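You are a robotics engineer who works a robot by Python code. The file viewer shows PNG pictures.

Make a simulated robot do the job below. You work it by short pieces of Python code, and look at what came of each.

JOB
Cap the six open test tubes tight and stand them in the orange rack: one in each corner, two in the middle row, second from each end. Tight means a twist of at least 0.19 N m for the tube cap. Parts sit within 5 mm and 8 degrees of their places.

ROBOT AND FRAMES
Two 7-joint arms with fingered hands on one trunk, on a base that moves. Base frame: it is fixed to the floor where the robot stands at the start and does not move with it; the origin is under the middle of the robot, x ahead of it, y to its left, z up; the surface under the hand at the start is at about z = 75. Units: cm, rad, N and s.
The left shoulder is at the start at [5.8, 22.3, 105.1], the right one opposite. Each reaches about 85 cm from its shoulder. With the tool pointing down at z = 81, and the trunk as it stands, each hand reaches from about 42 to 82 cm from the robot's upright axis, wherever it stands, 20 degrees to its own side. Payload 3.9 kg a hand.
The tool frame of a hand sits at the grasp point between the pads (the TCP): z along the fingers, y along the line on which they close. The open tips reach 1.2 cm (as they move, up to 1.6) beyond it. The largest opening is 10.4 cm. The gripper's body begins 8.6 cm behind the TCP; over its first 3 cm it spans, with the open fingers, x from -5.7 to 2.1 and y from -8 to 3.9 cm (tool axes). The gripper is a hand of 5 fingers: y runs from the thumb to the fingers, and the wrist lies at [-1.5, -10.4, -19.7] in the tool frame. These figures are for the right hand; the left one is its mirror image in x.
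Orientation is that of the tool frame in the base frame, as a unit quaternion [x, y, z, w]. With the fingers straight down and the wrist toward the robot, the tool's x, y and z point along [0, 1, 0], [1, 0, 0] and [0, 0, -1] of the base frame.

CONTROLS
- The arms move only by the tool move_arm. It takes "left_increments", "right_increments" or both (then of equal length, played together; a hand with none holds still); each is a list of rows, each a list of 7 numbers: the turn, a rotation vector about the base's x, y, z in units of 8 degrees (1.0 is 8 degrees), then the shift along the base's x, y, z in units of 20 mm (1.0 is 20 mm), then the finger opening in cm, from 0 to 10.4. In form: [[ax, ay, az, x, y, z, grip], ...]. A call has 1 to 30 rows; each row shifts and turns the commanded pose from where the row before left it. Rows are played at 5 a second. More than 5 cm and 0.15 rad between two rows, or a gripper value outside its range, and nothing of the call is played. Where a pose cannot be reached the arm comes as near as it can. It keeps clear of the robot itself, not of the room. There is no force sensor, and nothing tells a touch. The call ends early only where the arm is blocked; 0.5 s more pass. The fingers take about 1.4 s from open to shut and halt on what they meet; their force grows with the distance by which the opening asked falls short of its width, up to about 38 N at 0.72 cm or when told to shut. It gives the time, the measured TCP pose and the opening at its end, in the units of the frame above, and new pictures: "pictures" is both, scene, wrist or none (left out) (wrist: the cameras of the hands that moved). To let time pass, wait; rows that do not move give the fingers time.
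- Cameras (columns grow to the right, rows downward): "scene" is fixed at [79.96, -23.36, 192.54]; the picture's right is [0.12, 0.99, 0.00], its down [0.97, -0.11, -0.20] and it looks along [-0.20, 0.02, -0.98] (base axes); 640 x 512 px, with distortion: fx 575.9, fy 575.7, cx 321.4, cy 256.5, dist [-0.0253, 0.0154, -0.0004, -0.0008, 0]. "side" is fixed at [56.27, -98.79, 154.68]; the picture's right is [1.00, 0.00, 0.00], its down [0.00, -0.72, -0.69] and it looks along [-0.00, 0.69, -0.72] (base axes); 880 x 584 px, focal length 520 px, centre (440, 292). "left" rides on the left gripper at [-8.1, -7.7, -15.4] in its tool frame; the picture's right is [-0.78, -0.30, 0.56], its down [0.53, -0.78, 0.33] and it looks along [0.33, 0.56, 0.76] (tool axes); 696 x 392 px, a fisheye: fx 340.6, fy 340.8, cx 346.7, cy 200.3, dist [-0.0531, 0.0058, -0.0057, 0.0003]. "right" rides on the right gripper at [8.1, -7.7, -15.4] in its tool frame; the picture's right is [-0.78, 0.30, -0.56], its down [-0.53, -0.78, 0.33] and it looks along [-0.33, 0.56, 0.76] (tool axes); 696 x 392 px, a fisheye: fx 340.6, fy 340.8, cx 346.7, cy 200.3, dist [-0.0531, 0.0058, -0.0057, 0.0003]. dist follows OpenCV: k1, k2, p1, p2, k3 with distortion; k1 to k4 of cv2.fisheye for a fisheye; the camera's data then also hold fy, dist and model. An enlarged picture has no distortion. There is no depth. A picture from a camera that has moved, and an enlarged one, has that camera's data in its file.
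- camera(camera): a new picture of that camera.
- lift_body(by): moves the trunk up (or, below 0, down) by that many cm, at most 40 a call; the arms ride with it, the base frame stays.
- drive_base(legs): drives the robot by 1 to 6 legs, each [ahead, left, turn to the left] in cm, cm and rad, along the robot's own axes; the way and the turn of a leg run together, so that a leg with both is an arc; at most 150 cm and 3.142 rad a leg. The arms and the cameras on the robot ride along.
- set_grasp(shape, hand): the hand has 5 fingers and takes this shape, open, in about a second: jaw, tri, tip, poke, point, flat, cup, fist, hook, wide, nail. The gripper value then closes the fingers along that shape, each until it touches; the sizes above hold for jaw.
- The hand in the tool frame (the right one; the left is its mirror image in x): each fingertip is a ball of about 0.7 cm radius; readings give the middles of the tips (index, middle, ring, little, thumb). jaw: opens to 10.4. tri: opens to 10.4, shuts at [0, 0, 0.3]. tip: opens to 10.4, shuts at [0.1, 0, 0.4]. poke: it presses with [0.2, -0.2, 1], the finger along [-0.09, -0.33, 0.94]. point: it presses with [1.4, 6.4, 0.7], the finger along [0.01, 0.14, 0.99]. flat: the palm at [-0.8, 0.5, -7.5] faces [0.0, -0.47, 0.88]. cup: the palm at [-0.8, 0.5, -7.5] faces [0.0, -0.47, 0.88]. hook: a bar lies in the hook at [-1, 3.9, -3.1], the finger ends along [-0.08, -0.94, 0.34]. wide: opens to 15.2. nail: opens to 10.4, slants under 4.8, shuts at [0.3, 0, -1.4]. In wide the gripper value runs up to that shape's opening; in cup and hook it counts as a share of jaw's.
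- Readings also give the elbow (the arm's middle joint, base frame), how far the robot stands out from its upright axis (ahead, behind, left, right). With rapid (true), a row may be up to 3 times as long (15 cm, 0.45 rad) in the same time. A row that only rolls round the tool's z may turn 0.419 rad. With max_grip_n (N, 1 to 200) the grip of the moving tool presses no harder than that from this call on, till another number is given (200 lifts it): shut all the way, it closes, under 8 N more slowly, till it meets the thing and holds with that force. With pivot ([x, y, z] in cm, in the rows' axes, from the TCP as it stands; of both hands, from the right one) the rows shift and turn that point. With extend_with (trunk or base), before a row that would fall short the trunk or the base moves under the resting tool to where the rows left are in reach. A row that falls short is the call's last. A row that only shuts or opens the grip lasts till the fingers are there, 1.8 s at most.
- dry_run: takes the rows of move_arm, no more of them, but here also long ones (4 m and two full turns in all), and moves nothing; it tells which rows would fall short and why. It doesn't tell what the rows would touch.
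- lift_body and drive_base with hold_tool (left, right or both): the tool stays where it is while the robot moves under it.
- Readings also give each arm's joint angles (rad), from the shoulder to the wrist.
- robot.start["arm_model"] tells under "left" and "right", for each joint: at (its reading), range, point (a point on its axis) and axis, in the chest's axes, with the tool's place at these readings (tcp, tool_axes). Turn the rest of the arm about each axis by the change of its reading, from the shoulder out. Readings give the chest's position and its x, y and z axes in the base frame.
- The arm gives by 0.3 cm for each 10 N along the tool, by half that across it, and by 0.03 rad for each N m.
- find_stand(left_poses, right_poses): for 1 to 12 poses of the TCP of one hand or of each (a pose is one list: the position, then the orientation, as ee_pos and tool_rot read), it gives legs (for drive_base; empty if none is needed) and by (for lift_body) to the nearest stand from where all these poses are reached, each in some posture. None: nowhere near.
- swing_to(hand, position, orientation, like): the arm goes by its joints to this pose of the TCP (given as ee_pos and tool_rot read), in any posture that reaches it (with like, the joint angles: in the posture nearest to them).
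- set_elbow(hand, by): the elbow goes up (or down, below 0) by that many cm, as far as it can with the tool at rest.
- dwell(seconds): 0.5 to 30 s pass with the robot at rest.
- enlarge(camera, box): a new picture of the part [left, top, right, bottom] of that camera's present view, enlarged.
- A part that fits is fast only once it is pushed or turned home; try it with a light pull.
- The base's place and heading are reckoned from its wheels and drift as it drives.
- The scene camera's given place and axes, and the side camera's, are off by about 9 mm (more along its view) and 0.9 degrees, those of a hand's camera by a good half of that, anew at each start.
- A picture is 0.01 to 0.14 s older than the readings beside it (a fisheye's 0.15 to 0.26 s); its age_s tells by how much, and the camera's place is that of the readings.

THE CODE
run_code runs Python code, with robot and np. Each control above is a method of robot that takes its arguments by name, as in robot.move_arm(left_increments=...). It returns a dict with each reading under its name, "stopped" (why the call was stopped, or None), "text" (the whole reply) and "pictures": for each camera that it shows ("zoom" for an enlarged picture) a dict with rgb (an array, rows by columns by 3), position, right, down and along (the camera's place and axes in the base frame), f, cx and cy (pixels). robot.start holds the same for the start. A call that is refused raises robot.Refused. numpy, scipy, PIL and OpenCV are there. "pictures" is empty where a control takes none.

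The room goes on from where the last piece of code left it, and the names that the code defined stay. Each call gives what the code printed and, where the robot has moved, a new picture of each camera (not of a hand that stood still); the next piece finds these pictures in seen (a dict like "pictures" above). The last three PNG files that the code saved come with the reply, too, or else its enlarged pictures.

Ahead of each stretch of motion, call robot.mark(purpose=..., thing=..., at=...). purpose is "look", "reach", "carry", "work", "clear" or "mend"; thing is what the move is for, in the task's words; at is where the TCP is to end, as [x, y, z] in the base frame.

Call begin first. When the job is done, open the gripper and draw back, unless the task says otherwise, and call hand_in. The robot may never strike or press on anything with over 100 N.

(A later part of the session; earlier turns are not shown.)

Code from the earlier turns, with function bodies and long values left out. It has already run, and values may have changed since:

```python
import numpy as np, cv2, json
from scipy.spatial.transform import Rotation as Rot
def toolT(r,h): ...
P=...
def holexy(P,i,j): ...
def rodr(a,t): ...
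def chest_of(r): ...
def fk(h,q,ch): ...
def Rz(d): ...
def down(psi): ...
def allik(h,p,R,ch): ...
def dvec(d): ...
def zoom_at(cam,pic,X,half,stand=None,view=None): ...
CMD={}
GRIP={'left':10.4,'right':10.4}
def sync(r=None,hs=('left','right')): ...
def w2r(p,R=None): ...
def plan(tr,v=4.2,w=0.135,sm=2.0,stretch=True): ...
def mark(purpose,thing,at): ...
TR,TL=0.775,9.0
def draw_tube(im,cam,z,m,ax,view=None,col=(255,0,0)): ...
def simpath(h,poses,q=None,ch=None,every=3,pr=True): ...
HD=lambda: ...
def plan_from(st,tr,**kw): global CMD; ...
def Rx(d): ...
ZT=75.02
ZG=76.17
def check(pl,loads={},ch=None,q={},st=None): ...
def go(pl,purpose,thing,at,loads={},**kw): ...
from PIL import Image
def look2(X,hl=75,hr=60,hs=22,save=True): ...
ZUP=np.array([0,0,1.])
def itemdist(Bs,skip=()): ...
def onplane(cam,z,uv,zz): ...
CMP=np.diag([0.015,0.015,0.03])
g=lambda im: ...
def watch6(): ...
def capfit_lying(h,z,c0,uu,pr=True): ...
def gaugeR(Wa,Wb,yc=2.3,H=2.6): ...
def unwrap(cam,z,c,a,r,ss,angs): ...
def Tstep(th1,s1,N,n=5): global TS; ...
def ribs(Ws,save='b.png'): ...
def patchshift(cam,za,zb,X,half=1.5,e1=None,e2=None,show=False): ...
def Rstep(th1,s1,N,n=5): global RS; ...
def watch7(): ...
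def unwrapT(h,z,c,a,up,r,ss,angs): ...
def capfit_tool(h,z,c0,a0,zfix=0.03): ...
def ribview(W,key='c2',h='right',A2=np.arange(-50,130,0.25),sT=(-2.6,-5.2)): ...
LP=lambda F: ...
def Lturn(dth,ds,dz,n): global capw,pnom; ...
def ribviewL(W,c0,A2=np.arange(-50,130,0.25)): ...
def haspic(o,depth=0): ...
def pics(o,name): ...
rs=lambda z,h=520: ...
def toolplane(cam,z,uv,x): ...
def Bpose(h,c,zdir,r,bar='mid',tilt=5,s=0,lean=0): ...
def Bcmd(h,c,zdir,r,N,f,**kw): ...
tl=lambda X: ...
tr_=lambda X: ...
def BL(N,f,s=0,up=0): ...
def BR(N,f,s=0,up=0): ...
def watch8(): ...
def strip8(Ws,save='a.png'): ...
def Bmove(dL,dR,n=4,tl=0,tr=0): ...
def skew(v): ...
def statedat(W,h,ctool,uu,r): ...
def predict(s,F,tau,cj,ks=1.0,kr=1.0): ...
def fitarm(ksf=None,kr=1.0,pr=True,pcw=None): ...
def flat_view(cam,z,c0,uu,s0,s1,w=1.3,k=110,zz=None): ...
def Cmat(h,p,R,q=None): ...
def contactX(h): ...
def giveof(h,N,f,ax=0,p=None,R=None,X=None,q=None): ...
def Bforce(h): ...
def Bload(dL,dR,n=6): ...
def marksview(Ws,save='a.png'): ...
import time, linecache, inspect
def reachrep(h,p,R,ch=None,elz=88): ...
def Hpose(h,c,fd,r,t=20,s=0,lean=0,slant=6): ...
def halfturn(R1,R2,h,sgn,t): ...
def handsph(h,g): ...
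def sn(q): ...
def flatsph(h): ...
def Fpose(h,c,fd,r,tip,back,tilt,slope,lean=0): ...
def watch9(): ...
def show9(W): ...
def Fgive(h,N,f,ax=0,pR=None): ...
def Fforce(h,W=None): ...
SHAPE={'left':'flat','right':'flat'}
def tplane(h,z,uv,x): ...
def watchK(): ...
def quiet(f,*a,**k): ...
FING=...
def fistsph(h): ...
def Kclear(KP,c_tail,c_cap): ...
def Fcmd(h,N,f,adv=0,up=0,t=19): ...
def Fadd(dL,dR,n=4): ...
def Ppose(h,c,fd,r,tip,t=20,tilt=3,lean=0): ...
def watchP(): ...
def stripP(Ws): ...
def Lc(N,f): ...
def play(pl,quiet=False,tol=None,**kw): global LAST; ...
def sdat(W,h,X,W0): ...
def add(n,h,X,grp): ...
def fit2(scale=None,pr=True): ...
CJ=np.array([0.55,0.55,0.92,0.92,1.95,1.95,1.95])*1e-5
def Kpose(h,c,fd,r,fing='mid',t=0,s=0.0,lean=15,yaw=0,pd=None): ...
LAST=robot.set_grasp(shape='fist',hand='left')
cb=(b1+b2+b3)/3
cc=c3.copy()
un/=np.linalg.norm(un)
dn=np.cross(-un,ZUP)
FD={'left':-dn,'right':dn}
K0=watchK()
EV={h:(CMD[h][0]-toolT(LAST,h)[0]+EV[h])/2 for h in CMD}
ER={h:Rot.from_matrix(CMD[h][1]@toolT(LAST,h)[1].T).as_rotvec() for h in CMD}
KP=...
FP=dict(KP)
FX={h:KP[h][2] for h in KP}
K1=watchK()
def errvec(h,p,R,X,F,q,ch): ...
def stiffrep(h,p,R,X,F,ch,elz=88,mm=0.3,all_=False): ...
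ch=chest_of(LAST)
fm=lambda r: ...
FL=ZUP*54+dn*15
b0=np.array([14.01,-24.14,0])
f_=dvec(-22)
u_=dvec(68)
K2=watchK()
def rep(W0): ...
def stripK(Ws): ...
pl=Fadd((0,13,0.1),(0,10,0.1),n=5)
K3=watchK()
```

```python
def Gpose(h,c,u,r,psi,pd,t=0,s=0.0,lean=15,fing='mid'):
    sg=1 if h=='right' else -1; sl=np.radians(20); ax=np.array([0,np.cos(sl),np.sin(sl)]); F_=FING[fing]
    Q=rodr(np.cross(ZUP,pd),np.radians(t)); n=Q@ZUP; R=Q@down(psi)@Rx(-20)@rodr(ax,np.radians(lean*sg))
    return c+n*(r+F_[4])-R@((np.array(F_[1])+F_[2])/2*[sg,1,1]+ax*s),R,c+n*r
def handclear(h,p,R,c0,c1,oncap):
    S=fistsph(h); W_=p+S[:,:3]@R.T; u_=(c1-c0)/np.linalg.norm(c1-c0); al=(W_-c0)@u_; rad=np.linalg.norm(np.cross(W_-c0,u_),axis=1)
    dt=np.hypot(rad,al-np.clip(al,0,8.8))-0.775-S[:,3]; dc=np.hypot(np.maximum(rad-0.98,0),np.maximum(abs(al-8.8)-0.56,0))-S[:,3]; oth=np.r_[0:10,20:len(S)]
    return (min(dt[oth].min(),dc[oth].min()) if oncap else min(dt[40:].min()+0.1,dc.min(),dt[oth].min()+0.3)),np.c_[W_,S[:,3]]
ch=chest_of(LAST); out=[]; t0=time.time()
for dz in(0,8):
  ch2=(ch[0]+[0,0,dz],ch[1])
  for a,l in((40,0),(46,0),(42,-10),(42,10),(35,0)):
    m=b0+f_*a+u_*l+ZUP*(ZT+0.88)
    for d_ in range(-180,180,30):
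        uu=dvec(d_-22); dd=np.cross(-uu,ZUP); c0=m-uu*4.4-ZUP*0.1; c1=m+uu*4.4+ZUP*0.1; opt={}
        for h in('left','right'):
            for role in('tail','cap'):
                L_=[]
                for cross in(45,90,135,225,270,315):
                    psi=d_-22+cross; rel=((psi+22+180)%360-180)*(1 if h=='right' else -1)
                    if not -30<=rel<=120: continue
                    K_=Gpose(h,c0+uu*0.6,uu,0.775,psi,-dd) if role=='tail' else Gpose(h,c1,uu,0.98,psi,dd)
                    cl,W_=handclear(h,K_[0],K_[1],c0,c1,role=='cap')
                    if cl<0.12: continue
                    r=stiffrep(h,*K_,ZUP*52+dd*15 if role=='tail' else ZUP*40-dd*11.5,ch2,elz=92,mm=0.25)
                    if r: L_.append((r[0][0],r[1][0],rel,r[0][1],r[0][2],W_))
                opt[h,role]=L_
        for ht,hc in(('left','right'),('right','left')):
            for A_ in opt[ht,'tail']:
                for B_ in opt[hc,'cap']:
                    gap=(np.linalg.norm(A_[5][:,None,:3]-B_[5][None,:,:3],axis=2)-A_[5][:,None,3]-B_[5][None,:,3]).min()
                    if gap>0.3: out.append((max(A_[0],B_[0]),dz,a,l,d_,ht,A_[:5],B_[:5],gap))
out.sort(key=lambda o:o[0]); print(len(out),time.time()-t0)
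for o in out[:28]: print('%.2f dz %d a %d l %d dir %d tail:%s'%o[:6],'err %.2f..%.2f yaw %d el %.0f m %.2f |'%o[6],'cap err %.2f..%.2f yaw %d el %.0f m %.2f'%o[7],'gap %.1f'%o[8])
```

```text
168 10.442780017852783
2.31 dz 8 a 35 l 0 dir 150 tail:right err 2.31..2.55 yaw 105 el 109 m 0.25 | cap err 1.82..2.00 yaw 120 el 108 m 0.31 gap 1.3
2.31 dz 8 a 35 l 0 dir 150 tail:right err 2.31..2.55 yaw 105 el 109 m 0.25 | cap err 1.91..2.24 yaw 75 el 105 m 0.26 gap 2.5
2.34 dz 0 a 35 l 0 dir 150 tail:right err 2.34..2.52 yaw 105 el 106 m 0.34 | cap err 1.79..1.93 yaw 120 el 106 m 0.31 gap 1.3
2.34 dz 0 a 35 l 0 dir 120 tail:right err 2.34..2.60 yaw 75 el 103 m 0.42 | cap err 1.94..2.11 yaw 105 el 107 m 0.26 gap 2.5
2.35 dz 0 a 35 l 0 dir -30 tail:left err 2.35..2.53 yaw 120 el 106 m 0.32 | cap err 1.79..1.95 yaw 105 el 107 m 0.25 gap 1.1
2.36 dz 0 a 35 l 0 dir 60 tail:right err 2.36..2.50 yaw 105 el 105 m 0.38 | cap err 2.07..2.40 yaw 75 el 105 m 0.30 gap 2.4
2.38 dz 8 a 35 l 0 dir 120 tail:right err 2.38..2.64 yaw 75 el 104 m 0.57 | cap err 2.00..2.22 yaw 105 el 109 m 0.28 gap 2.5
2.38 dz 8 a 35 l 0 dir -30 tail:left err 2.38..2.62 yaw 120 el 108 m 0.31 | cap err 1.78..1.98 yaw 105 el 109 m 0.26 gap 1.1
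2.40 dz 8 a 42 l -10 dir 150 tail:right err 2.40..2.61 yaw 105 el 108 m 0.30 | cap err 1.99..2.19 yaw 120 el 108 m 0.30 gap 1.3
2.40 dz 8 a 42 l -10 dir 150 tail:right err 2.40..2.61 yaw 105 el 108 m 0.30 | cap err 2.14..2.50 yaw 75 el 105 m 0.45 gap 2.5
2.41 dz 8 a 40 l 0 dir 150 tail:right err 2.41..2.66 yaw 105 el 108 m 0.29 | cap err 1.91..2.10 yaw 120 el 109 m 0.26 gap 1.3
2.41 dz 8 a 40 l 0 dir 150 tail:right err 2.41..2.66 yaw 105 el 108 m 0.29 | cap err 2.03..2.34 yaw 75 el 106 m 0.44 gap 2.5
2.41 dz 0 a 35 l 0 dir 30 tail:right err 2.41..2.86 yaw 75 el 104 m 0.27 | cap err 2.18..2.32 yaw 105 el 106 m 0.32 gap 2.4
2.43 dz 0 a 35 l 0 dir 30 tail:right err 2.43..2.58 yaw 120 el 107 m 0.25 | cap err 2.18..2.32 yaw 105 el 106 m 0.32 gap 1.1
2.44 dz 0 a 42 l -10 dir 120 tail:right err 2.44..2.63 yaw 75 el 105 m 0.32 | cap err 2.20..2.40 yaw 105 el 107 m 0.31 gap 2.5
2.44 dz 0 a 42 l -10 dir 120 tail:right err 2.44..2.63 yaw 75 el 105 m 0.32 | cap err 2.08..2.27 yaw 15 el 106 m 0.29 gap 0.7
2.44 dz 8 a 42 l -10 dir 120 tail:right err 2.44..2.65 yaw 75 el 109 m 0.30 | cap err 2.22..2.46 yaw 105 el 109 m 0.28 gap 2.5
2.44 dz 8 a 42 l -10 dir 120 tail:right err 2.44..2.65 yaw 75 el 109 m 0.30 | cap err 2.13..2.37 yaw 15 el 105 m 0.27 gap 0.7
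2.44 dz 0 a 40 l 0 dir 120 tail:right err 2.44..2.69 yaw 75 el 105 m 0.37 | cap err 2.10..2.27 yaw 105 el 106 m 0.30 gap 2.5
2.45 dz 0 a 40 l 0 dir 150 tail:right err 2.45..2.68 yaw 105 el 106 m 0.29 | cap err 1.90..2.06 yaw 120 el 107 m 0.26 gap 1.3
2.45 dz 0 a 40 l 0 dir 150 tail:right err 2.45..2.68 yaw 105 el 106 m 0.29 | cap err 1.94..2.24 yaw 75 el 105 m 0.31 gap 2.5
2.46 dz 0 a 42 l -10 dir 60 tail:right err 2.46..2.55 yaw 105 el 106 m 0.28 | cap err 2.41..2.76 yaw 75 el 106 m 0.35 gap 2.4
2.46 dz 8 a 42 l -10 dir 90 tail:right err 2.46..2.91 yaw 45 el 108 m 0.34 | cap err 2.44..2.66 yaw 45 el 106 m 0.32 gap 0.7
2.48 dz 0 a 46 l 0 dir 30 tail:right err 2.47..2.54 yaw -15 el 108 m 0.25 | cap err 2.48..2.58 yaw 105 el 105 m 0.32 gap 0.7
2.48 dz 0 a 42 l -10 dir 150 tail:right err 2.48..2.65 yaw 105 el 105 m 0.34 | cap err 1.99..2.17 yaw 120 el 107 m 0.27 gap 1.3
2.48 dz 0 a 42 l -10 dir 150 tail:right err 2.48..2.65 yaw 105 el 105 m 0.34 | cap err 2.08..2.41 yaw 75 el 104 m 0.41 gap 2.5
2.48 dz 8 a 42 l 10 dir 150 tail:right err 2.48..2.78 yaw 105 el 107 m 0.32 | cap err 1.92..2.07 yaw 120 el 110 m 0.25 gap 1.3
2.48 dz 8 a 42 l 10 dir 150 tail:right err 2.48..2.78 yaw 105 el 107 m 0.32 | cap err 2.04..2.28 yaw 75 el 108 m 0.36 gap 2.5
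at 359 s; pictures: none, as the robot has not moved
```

```python
def tube_off(W,s0=4.6,s1=6.4,k=200):
    """lateral offset and yaw of the tube from the bright lower edge line in the scene zoom"""
    v=flat_view('scene',W['scene'],cb,un,s0,s1,w=1.6,k=k).astype(np.float32); o=[]
    for a in(v[:,:v.shape[1]//2],v[:,v.shape[1]//2:]):
        pr=a.mean(1); i0=int(k*1.75); i=i0+pr[i0:int(k*3.0)].argmax(); o.append(1.6-i/k)
    return np.array(o)
for W in(K0,K1,K2,K3): print(tube_off(W))
def crossing(h,c0,u_,rd=None):
    p,R=toolT(LAST if rd is None else rd,h); sg=1 if h=='right' else -1; F_=FING['mid']; m=p+R@((np.array(F_[1])+F_[2])/2*[sg,1,1]); a=R@np.array([0,0.94,0.342])
    x=np.linalg.lstsq(np.c_[u_,-a],m-c0,rcond=None)[0]; n=m+a*x[1]-c0-u_*x[0]; d_=np.linalg.norm(n)
    return 'along tube %.2f along link %.2f dist %.2f slope %.1f'%(x[0],x[1],d_,np.degrees(np.arcsin(n@FD[h]/d_)))
sh=(tube_off(K3)-tube_off(K0)).mean(); uu=(cc-cb)/np.linalg.norm(cc-cb)
for h in FP: print(h,crossing(h,cb+dn*sh,uu))
```

```text
[-0.84 -0.84]
[-0.67 -0.67]
[-1. -1.]
[-0.91 -0.9 ]
left along tube 0.53 along link -0.27 dist 1.78 slope 4.0
right along tube 8.43 along link 0.42 dist 1.90 slope 2.9
at 359 s; pictures: none, as the robot has not moved
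```

```python
def Ftilt(h,deg,c,dN=0,df=0,adv=0,n=5):
    p,R=CMD[h]; pa,_=toolT(LAST,h); gv=Fgive(h,dN,df,pR=toolT(LAST,h)); o=[]
    for t in np.linspace(0,1,n+1):
        t1=min(1,1.7*t); Q=rodr(np.cross(ZUP,FD[h]),np.radians(deg*t1)); o.append((p+(Q-np.eye(3))@(pa-c)+(FD[h]*adv-gv[:3])*t,Rot.from_rotvec(-gv[3:]*t).as_matrix()@Q@R,0.0))
    return o
pl={'left':Ftilt('left',-9,cb+dn*sh+un*0.5,0,4,0.25),'right':Ftilt('right',0,cc,2,2,0.2)}
mark('work','tube cap',pl['right'][-1][0]); play(pl); K4=watchK(); rep(K3); stripK([K2,K3,K4]); print(tube_off(K4),tube_off(K4,4.0,4.8),tube_off(K3,4.0,4.8))
for h in FP: print(h,crossing(h,cb+dn*(tube_off(K4)-tube_off(K0)).mean(),uu))
```

```text
left t=360.2 pos [ 50.27 -46.3   74.18] err [0.52 0.01 1.6 ] rot err [-0.01 -0.01  0.01] grip 0.01
right t=360.2 pos [ 55.78 -52.67  74.48] err [0.12 0.05 1.54] rot err [ 0.01 -0.03 -0.01] grip 9.63
[[-0.58, -0.54, -5.66], [1.04, -0.73, -5.67], [2.56, -0.87, -6.16], [3.7, -0.99, -6.75], [-2.09, 1.81, -2.05]] [[0.62, -0.46, -5.71], [-0.96, -0.57, -5.78], [-2.54, -0.9, -6.35], [-3.66, -0.96, -6.59], [1.87, 1.83, -1.92]]
left N 28 push 6 axial 2 | give [ 0.62 -0.14  1.91] [-13. -11.  11.] resid [ 0.6 -1.  -2.4 -1.9 -3.3 -0.1] | real-plan [-1.02 -0.32  0.35] [-72. 135. -15.]
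   contact moved fwd 0.09 axial -0.36 up -0.22
right N 32 push 8 axial -4 | give [0.07 0.16 1.69] [ 12. -33. -10.] resid [ 0.9 -1.5 -0.6 -0.3 -0.9  2.4] | real-plan [0.08 0.55 0.17] [-6.  8. -9.]
   contact moved fwd 0.55 axial -0.28 up -0.00
[-0.97 -0.9 ] [-0.57 -0.53] [-0.91 -0.91]
left along tube -0.00 along link -0.50 dist 1.58 slope -5.2
right along tube 8.77 along link -0.42 dist 1.93 slope 3.1
at 360 s; pictures: scene, right, left, side, a.png
```

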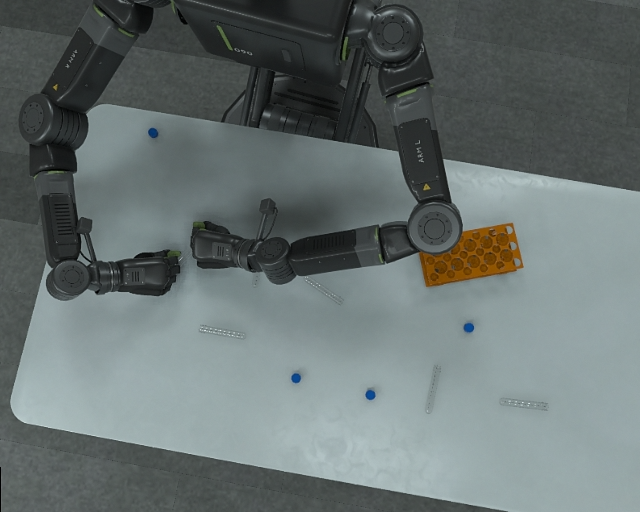

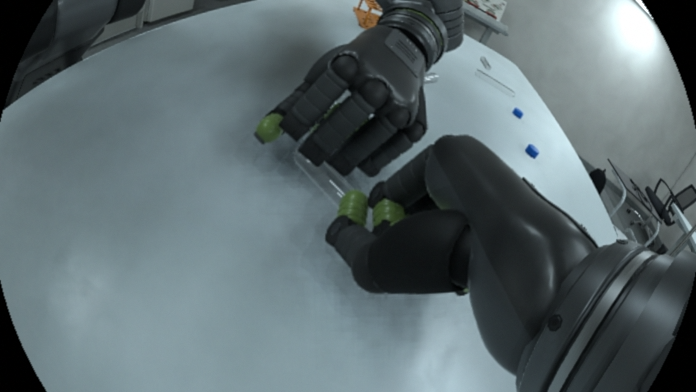

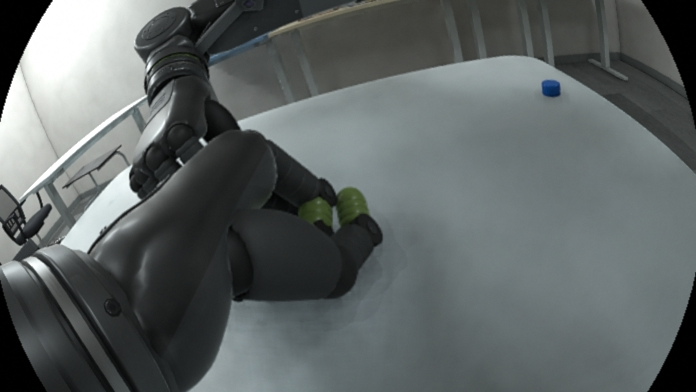

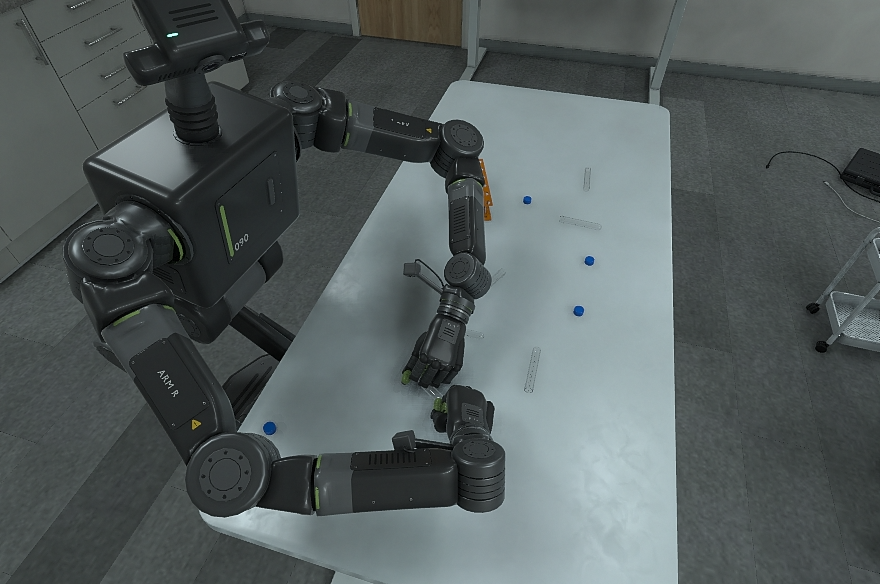

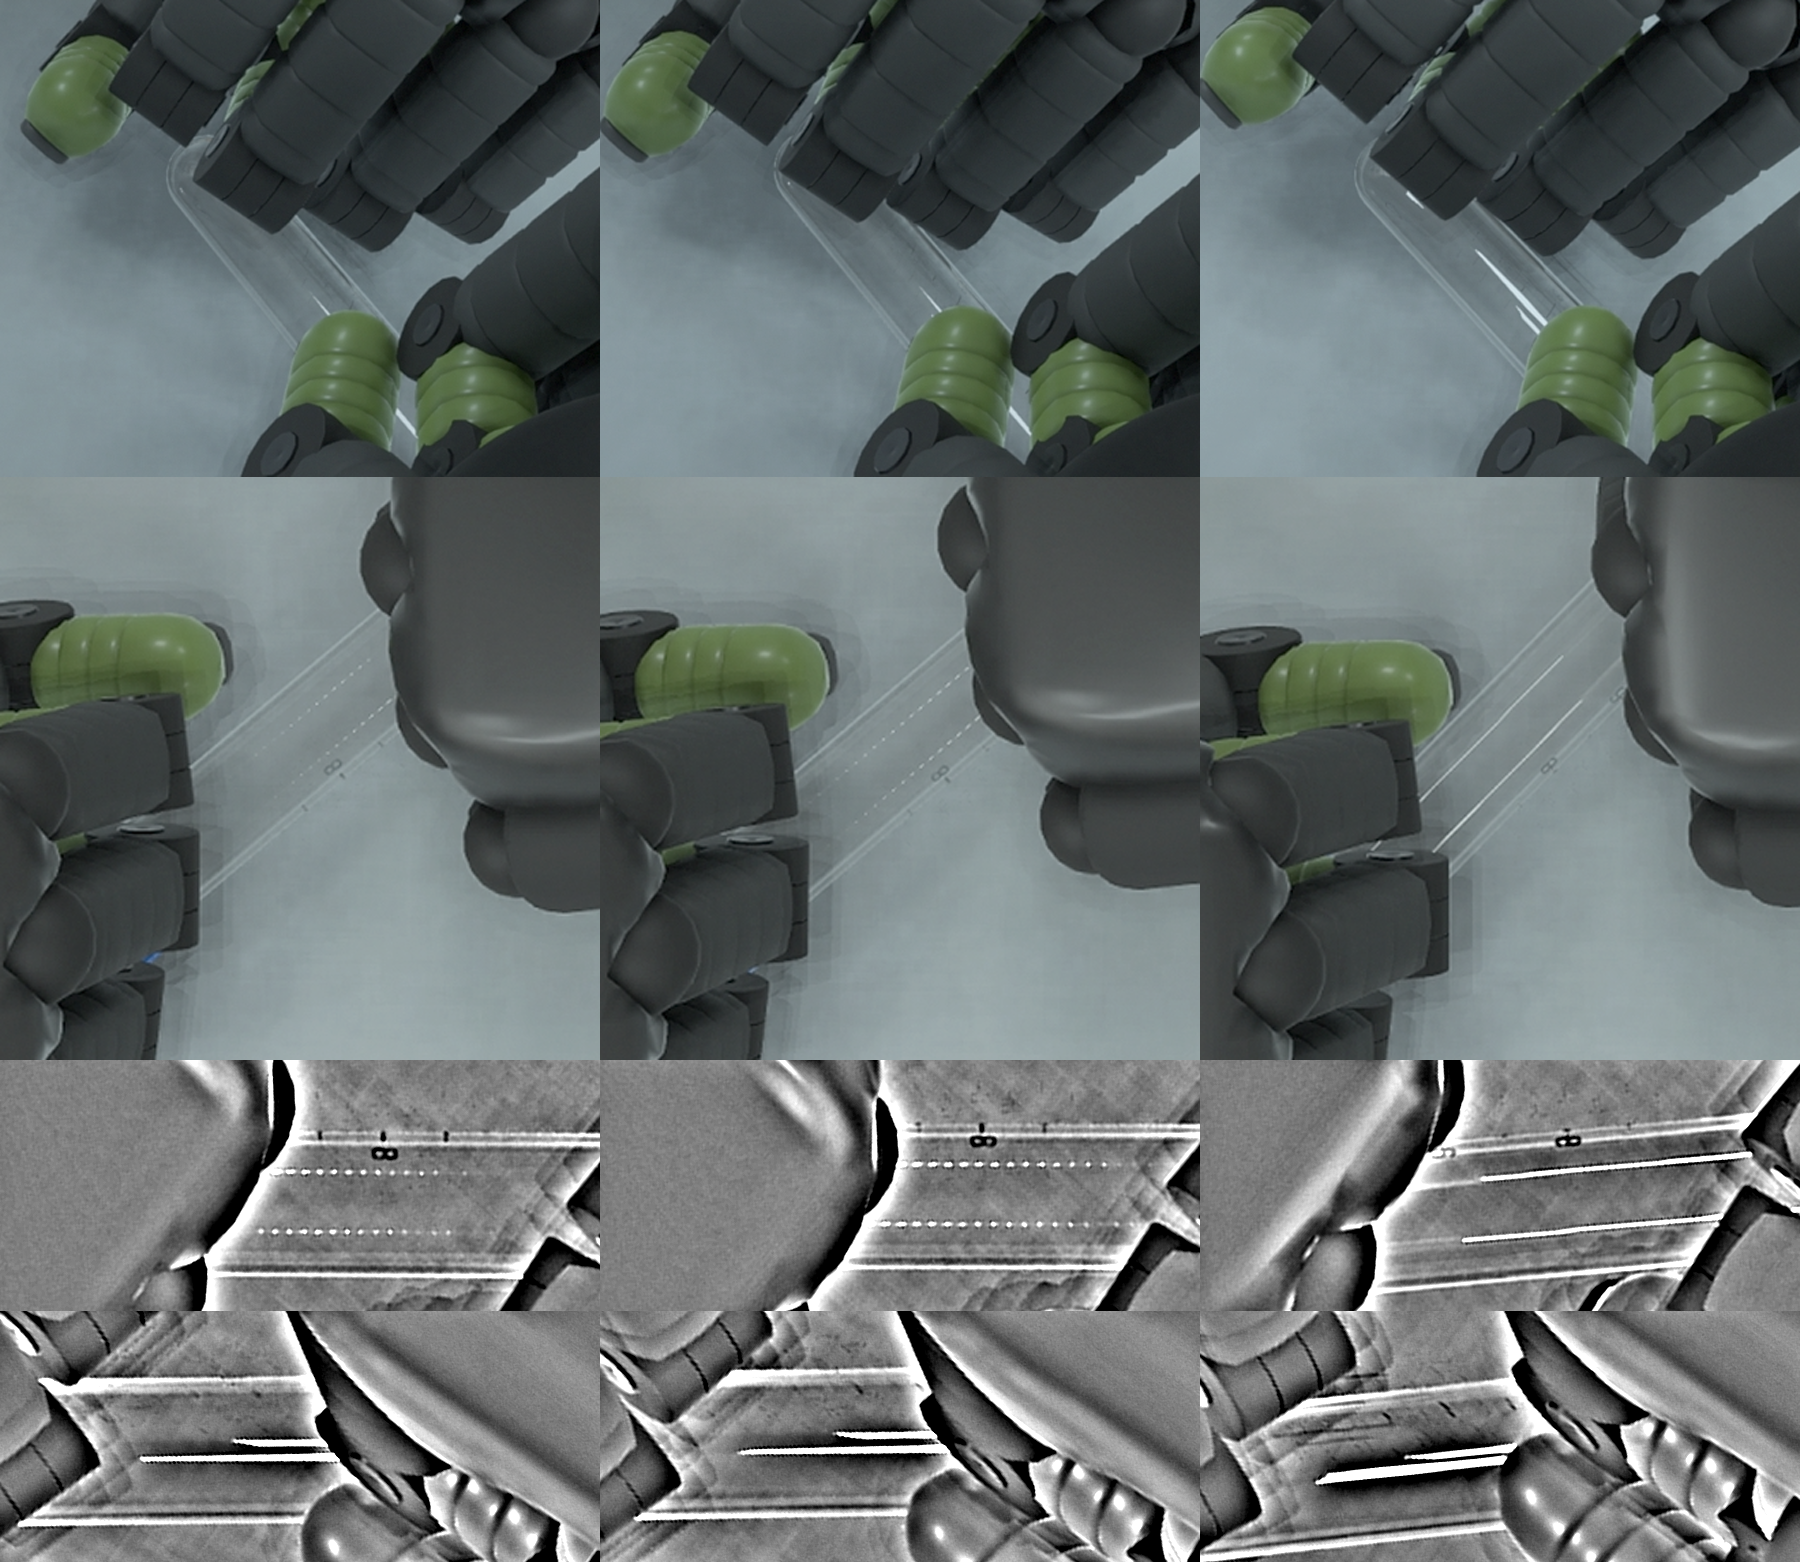

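```python
def bestm(h,p,R,ch,elz=90):
    o=allik(h,p,R,ch)
    if o is None: return -9
    Q,mar,el=o; return np.where(el[:,2]>elz,mar[0].max(0),-9).max()
ch=chest_of(LAST)
for dz in(0,6,12):
  ch2=(ch[0]+[0,0,dz],ch[1])
  for a,l in((35,0),(38,-3),(41,-5)):
    for d_ in(110,125,140):
        m=b0+f_*a+u_*l+ZUP*(ZT+0.88); uu_=dvec(d_-22); dd=np.cross(-uu_,ZUP); c0=m-uu_*4.4-ZUP*0.1; c1=m+uu_*4.4+ZUP*0.1
        Kt=Gpose('right',c0+uu_*0.7,uu_,0.775,d_-22-45,-dd); Kc=Gpose('left',c1,uu_,0.98,d_-22+135,dd)
        rt=stiffrep('right',*Kt,ZUP*52+dd*15.5,ch2,elz=92,mm=0.2,all_=True); rc=stiffrep('left',*Kc,ZUP*38-dd*12,ch2,elz=92,mm=0.2,all_=True)
        f2=lambda r:'none' if not r else ' '.join('%.2f'%np.interp(z_,*np.array(sorted((x[1],x[0]) for x in r)).T) for z_ in(93+dz,99+dz,104+dz))+' m %.2f'%max(x[2] for x in r)
        pg=m*[1,1,0]+[0,0,ZG]; print('dz %d a %d l %d dir %d | tail %s | cap %s | R lay m %.2f L lay m %.2f'%(dz,a,l,d_,f2(rt),f2(rc),bestm('right',pg,down(d_-22-90),ch2),bestm('left',pg,down(d_-22-90),ch2)))
for dz in(0,6,12):
    ch2=(ch[0]+[0,0,dz],ch[1]); s='dz %d'%dz
    for nm,xy in(('cap1',P['cap1'][:2]),('cap4',P['cap4'][:2]),('a',holexy(P,0,0)),('b',holexy(P,0,2)),('f',holexy(P,5,2)),('e',holexy(P,5,0))):
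        p=w2r(np.r_[xy[:2],76.1 if nm[0]=='c' else 85]); ms=[bestm('left',p,down(ps),ch2) for ps in range(-150,60,15)]; s+=' | %s %.2f@%d'%(nm,max(ms),-150+15*np.argmax(ms))
    print(s)
```

```text
dz 0 a 35 l 0 dir 110 | tail 2.75 2.69 2.36 m 0.31 | cap 2.06 2.02 1.96 m 0.68 | R lay m 0.17 L lay m 0.31
dz 0 a 35 l 0 dir 125 | tail 2.53 2.41 2.31 m 0.48 | cap 2.02 1.96 1.88 m 0.49 | R lay m 0.17 L lay m 0.34
dz 0 a 35 l 0 dir 140 | tail 2.50 2.40 2.33 m 0.67 | cap 2.00 1.95 1.81 m 0.32 | R lay m 0.20 L lay m 0.30
dz 0 a 38 l -3 dir 110 | tail 2.69 2.64 2.53 m 0.40 | cap 2.16 2.12 2.06 m 0.81 | R lay m 0.19 L lay m 0.39
dz 0 a 38 l -3 dir 125 | tail 2.55 2.44 2.36 m 0.58 | cap 2.13 2.07 1.99 m 0.61 | R lay m 0.20 L lay m 0.32
dz 0 a 38 l -3 dir 140 | tail 2.57 2.48 2.40 m 0.78 | cap 2.12 2.06 1.91 m 0.43 | R lay m 0.25 L lay m 0.27
dz 0 a 41 l -5 dir 110 | tail 2.69 2.57 2.43 m 0.50 | cap 2.25 2.21 2.15 m 0.93 | R lay m 0.25 L lay m 0.37
dz 0 a 41 l -5 dir 125 | tail 2.63 2.52 2.44 m 0.70 | cap 2.24 2.18 2.09 m 0.74 | R lay m 0.27 L lay m 0.30
dz 0 a 41 l -5 dir 140 | tail 2.65 2.56 2.48 m 0.90 | cap 2.23 2.16 2.01 m 0.55 | R lay m 0.33 L lay m 0.25
dz 6 a 35 l 0 dir 110 | tail 2.78 2.39 2.33 m 0.44 | cap 2.10 2.02 1.94 m 0.80 | R lay m 0.26 L lay m 0.39
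dz 6 a 35 l 0 dir 125 | tail 2.46 2.36 2.47 m 0.61 | cap 2.05 1.94 1.88 m 0.62 | R lay m 0.26 L lay m 0.33
dz 6 a 35 l 0 dir 140 | tail 2.45 2.35 2.32 m 0.79 | cap 2.03 1.86 1.86 m 0.45 | R lay m 0.29 L lay m 0.29
dz 6 a 38 l -3 dir 110 | tail 2.64 2.68 2.50 m 0.53 | cap 2.19 2.11 2.04 m 0.93 | R lay m 0.28 L lay m 0.38
dz 6 a 38 l -3 dir 125 | tail 2.49 2.39 2.42 m 0.71 | cap 2.15 2.04 1.95 m 0.73 | R lay m 0.29 L lay m 0.31
dz 6 a 38 l -3 dir 140 | tail 2.51 2.41 2.35 m 0.90 | cap 2.13 1.95 1.93 m 0.56 | R lay m 0.33 L lay m 0.27
dz 6 a 41 l -5 dir 110 | tail 2.60 2.49 2.63 m 0.63 | cap 2.26 2.18 2.10 m 0.91 | R lay m 0.34 L lay m 0.38
dz 6 a 41 l -5 dir 125 | tail 2.56 2.46 2.44 m 0.82 | cap 2.24 2.13 2.05 m 0.86 | R lay m 0.36 L lay m 0.30
dz 6 a 41 l -5 dir 140 | tail 2.58 2.47 2.40 m 1.03 | cap 2.22 2.04 2.01 m 0.67 | R lay m 0.41 L lay m 0.24
dz 12 a 35 l 0 dir 110 | tail 2.42 2.37 2.37 m 0.61 | cap 2.10 1.98 1.98 m 0.95 | R lay m 0.38 L lay m 0.35
dz 12 a 35 l 0 dir 125 | tail 2.38 2.48 2.48 m 0.76 | cap 2.03 1.93 1.93 m 0.77 | R lay m 0.38 L lay m 0.34
dz 12 a 35 l 0 dir 140 | tail 2.37 2.32 2.32 m 0.95 | cap 1.95 1.93 1.93 m 0.61 | R lay m 0.41 L lay m 0.30
dz 12 a 38 l -3 dir 110 | tail 2.51 2.52 2.52 m 0.69 | cap 2.17 2.07 2.07 m 0.94 | R lay m 0.40 L lay m 0.39
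dz 12 a 38 l -3 dir 125 | tail 2.41 2.42 2.42 m 0.86 | cap 2.12 1.99 1.99 m 0.89 | R lay m 0.41 L lay m 0.32
dz 12 a 38 l -3 dir 140 | tail 2.42 2.32 2.32 m 1.06 | cap 2.03 1.99 1.99 m 0.71 | R lay m 0.45 L lay m 0.28
dz 12 a 41 l -5 dir 110 | tail 2.49 2.60 2.60 m 0.79 | cap 2.23 2.14 2.14 m 0.84 | R lay m 0.46 L lay m 0.39
dz 12 a 41 l -5 dir 125 | tail 2.47 2.42 2.42 m 0.98 | cap 2.20 2.08 2.08 m 0.96 | R lay m 0.48 L lay m 0.31
dz 12 a 41 l -5 dir 140 | tail 2.47 2.36 2.36 m 1.04 | cap 2.11 2.04 2.04 m 0.83 | R lay m 0.52 L lay m 0.26
dz 0 | cap1 0.25@-120 | cap4 1.11@-45 | a 0.48@-105 | b 0.65@-90 | f 0.59@-30 | e 0.53@-45
dz 6 | cap1 0.27@-120 | cap4 1.09@-45 | a 0.59@-120 | b 0.76@-90 | f 0.63@-30 | e 0.60@-60
dz 12 | cap1 0.29@-105 | cap4 1.02@-45 | a 0.71@-120 | b 0.85@-105 | f 0.70@-30 | e 0.57@-45
at 360 s; pictures: none, as the robot has not moved
```

```python
def Frelease(first,second,up=2.5):
    pl={}
    for h in(first,second):
        p,R=CMD[h]; pa,Ra=toolT(LAST,h); gv=Fgive(h,0,-6,pR=(pa,Ra)); p1=p-gv[:3]; R1=Rot.from_rotvec(-gv[3:]).as_matrix()@R
        pa=pa+EV[h]; w=[(p1,R1,0.0,2)]
        if h==first: w+=[(pa+ZUP*0.1,Ra,0.0,3),(pa+ZUP*up,Ra,0.0,2)]
        else: w+=[(p1,R1,0.0,2),(pa+ZUP*0.1,Ra,0.0,3),(pa+ZUP*up,Ra,0.0,2)]
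        pl[h]=w
    return plan(pl,sm=1.0,stretch=False)
pl=Frelease('left','right',1.8); mark('clear','test tube',pl['left'][-1][0]); play(pl,quiet=True)
mark('reach','test tube',CMD['left'][0]+ZUP*8); LAST=robot.lift_body(by=8); print(LAST['stopped'],LAST['left_ee_pos'],LAST['right_ee_pos'],LAST['chest position'] if 'chest position' in LAST else ''); sync()
LAST=robot.set_grasp(shape='tri',hand='left'); GRIP['left']=10.4; SHAPE['left']='tri'
Z=look2((cc+cb)/2,hl=70,hr=70,hs=20)
```

```text
None [50.14, -46.37, 83.71] [55.53, -52.5, 83.75] [13.39, -24.36, 114.07]
at 366 s; pictures: scene, right, left, side, a.png, b.png
```

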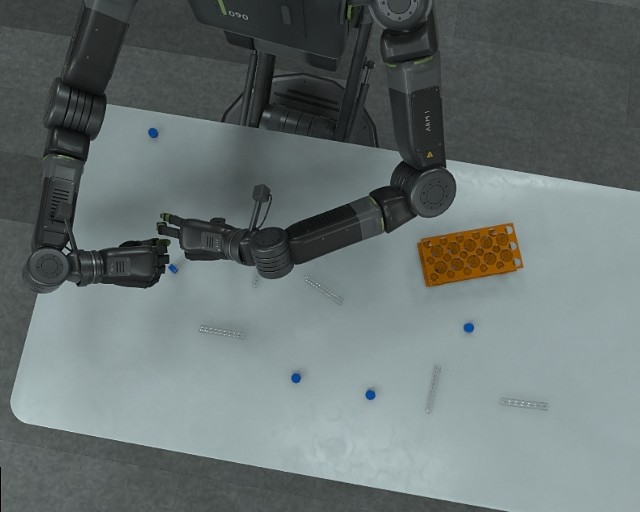

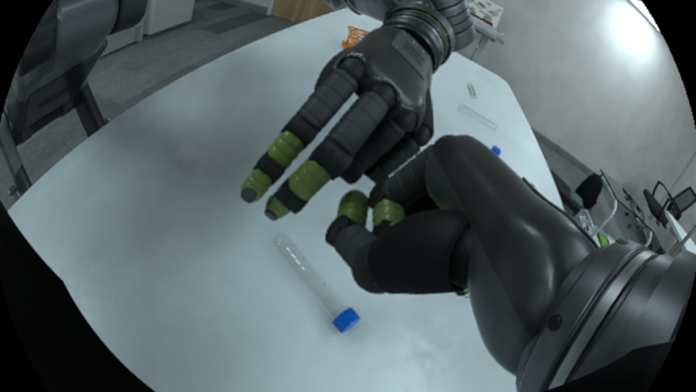

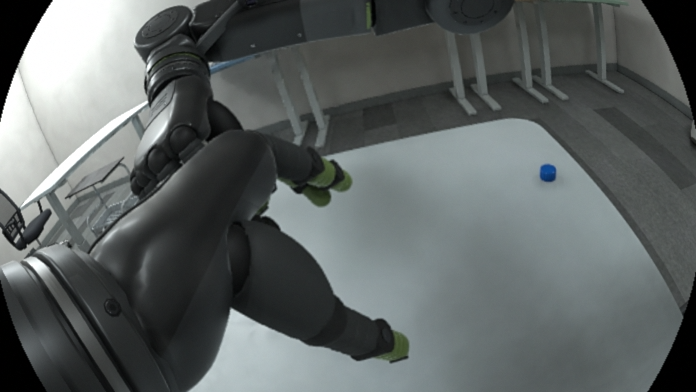

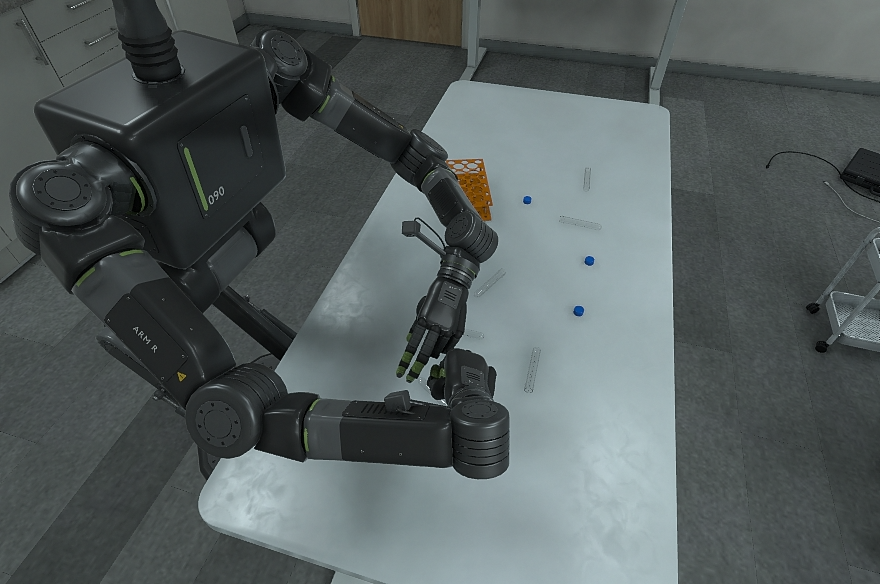

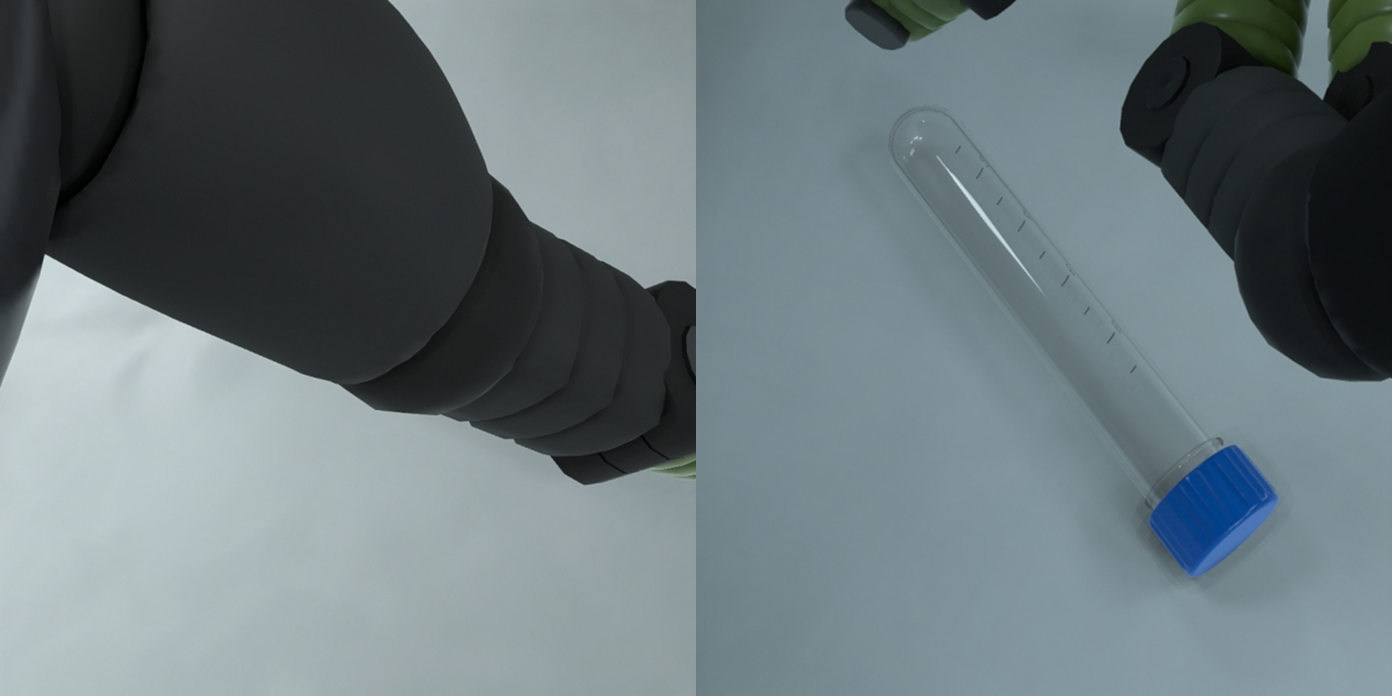

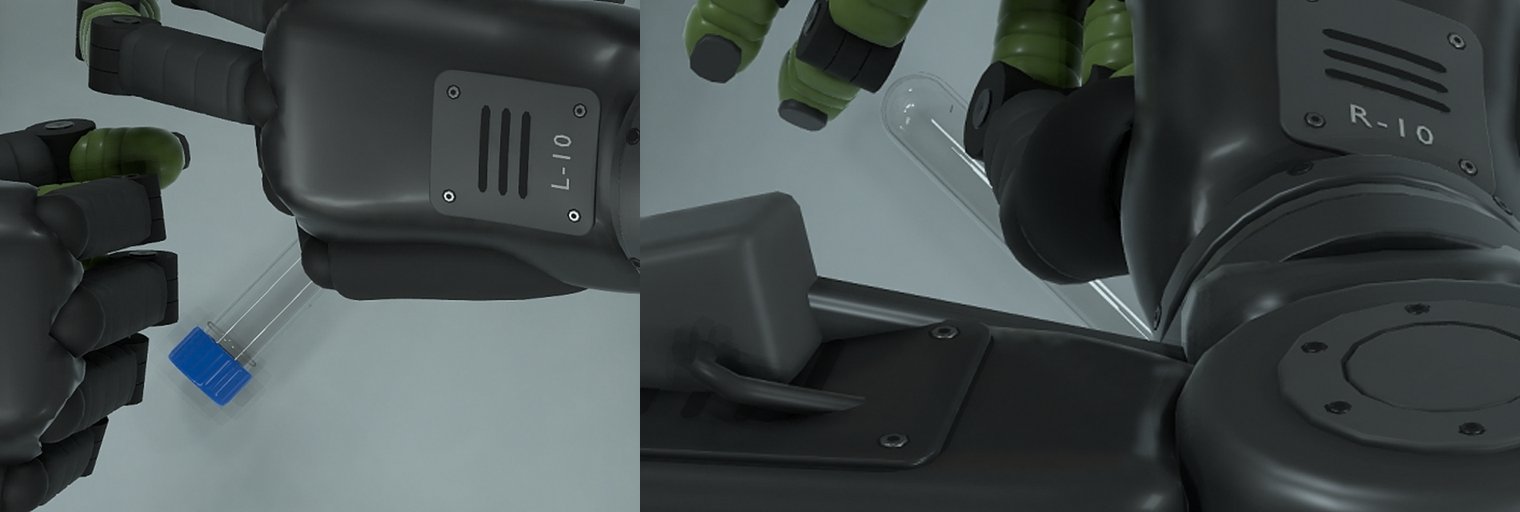

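```python
b1=onplane('right',Z['right'],(924-696,140),ZT+0.775); b2=onplane('side',Z['side'],(918-640,108+36),ZT+0.775); print(b1,b2)
c2,a2,im2=capfit_lying('right',Z['right'],onplane('right',Z['right'],(1213-696,510),ZT+0.98),un); c3,a3,im3=capfit_lying('scene',Z['scene'],onplane('scene',Z['scene'],(210,364),ZT+0.98),un)
cb=(b1+b2)/2; cc=(c2+c3)/2; un=(cc-cb)*[1,1,0]; print(np.linalg.norm(un)); un/=np.linalg.norm(un); dn=np.cross(-un,ZUP); dirD=np.degrees(np.arctan2(un[1],un[0])); print(dirD,LAST['left_elbow'],LAST['right_elbow'])
RL=down(dirD-90); gp=(cb+un*4.6)*[1,1,0]-RL@[0.2,-0.1,0]; EV['left']=np.array([0.12,-0.15,0.25])
pr_,Rr_=CMD['right']
pl=plan({'left':[(CMD['left'][0]+[0,0.5,0],None,6.0,2),(gp+ZUP*80.5+EV['left'],RL,3.6),(gp+ZUP*78.6+EV['left'],RL,3.4,1)],'right':[(np.array([52,-63,85.]),Rz(-15)@Rr_,0.0)]},sm=2,stretch=False); Bs=check(pl); itemdist(Bs)
WS=b0+f_*38-u_*3; WD=HD()+130; print(WS,WD)
pl2=plan_from({'left':(gp+ZUP*76.1,RL)},{'left':[(gp+ZUP*81,RL,0),(WS*0.5+gp*0.5+ZUP*84+[2,0,0],down(dirD-90+78),0),(WS+ZUP*80,down(WD-90),0),(WS+ZUP*76.1,down(WD-90),0)]})
Bs=check(pl2,q={h:simpath(h,pl[h],pr=False)[-1][0] for h in pl},st={h:pl[h][-1][:2] for h in pl})
```

```text
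[ 52.29 -46.2   75.8 ] [ 52.07 -46.12  75.8 ]
right cap [ 58.13 -52.79  75.99] dir -49.5 cost 12.4
scene cap [ 57.9  -52.74  75.99] dir -48.4 cost 3.1
8.813349168722764
-48.54570254182288 [50.43, -2.16, 93.12] [30.21, -63.81, 96.57]
left: arm-table 11.1 hand-table 2.7 rack 8.1(row 0) joint margin 0.49(j2) maxdq 0.10 ikerr 0.000 end q [ 1.17  0.09 -1.22  1.04  1.62 -1.33 -1.23] elbow [ 53. -16. 100.]
right: arm-table 14.3 hand-table 10.6 rack 49.5(row 0) joint margin 0.18(j6) maxdq 0.08 ikerr 0.000 end q [ 0.93  0.51 -0.46  1.01  1.67 -1.79 -1.12] elbow [ 24. -69.  96.]
left-right clearance [1.3 1.1 2.1 6.1 8.7 8.8 8.2 7.7 7.3 7.1 7.  6.4 6.2 6.2]
left to loose parts 7.6 (row 0)
right to loose parts 14.1 (row 0)
[ 48.12 -41.16   0.  ] 107.5973502103848
left: arm-table 10.2 hand-table -0.1 rack 10.4(row 22) joint margin 0.05(j6) maxdq 0.40 ikerr 0.000 end q [ 1.27  0.04 -1.81  1.75  0.76 -1.92  2.46] elbow [ 53. -18. 102.]
left-right clearance [ 6.7  6.6  6.5  6.4  6.3  6.3  6.3  6.3  6.3  6.7  7.3  7.9  8.2  8.6  9.   9.6 10.  10.4 10.8 11.3 11.8 12.3 12.9 13.5 14.2 14.9 15.2 14.1 13.1 11.9 10.8 10.4]
at 366 s; pictures: none, as the robot has not moved
```

```python
pl=plan({'left':[(CMD['left'][0]+[0,0.5,0],None,6.0,2),(gp+ZUP*80.5+EV['left'],RL,3.6),(gp+ZUP*78.6+EV['left'],RL,3.4,1)],'right':[(np.array([50,-62,85.]),Rz(-20)@Rr_,0.0)]},sm=2,stretch=False); check(pl)
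go(pl,'reach','test tube',gp+ZUP*76.1); print(LAST['left_fingertips'])
def tubecheck(h,c0,c1,half=95):
    pic=robot.camera(camera=h)['pictures'][h]; z=zoom_at(h,pic,(c0+c1)/2,half); im=g(z['rgb']).copy(); u_1=(c1-c0)/np.linalg.norm(c1-c0); draw_tube(im,h,z,c0+u_1*TL,u_1); return z,im
zl,im=tubecheck('left',cb,cc); zr,im2=tubecheck('right',cb,cc,70); Image.fromarray(np.hstack([im,im2])).save('a.png')
```

```text
left: arm-table 11.1 hand-table 2.7 rack 8.1(row 0) joint margin 0.49(j2) maxdq 0.10 ikerr 0.000 end q [ 1.17  0.09 -1.22  1.04  1.62 -1.33 -1.23] elbow [ 53. -16. 100.]
right: arm-table 12.4 hand-table 10.6 rack 49.5(row 0) joint margin 0.18(j6) maxdq 0.12 ikerr 0.000 end q [ 0.8   0.57 -0.39  1.23  1.7  -1.71 -0.99] elbow [ 20. -70.  94.]
left-right clearance [1.3 0.9 1.4 5.4 8.  8.1 7.5 7.  6.6 6.4 6.4 6.3 6.  6. ]
rows 13 | every row is in reach
left t=369.9 pos [ 55.02 -49.71  79.18] err [-0.12 -0.04  0.33] rot err [-0.01 -0.    0.01] grip 3.24
right t=369.9 pos [ 50.02 -62.01  85.19] err [ 0.02 -0.01  0.19] rot err [-0.01  0.    0.01] grip 9.63
[[-0.81, 2.37, 0.43], [0.86, 2.39, 0.44], [2.53, -0.73, -5.55], [3.72, -0.81, -6.14], [-0.08, -2.51, 0.34]]
at 370 s; pictures: scene, right, left, side, a.png
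```

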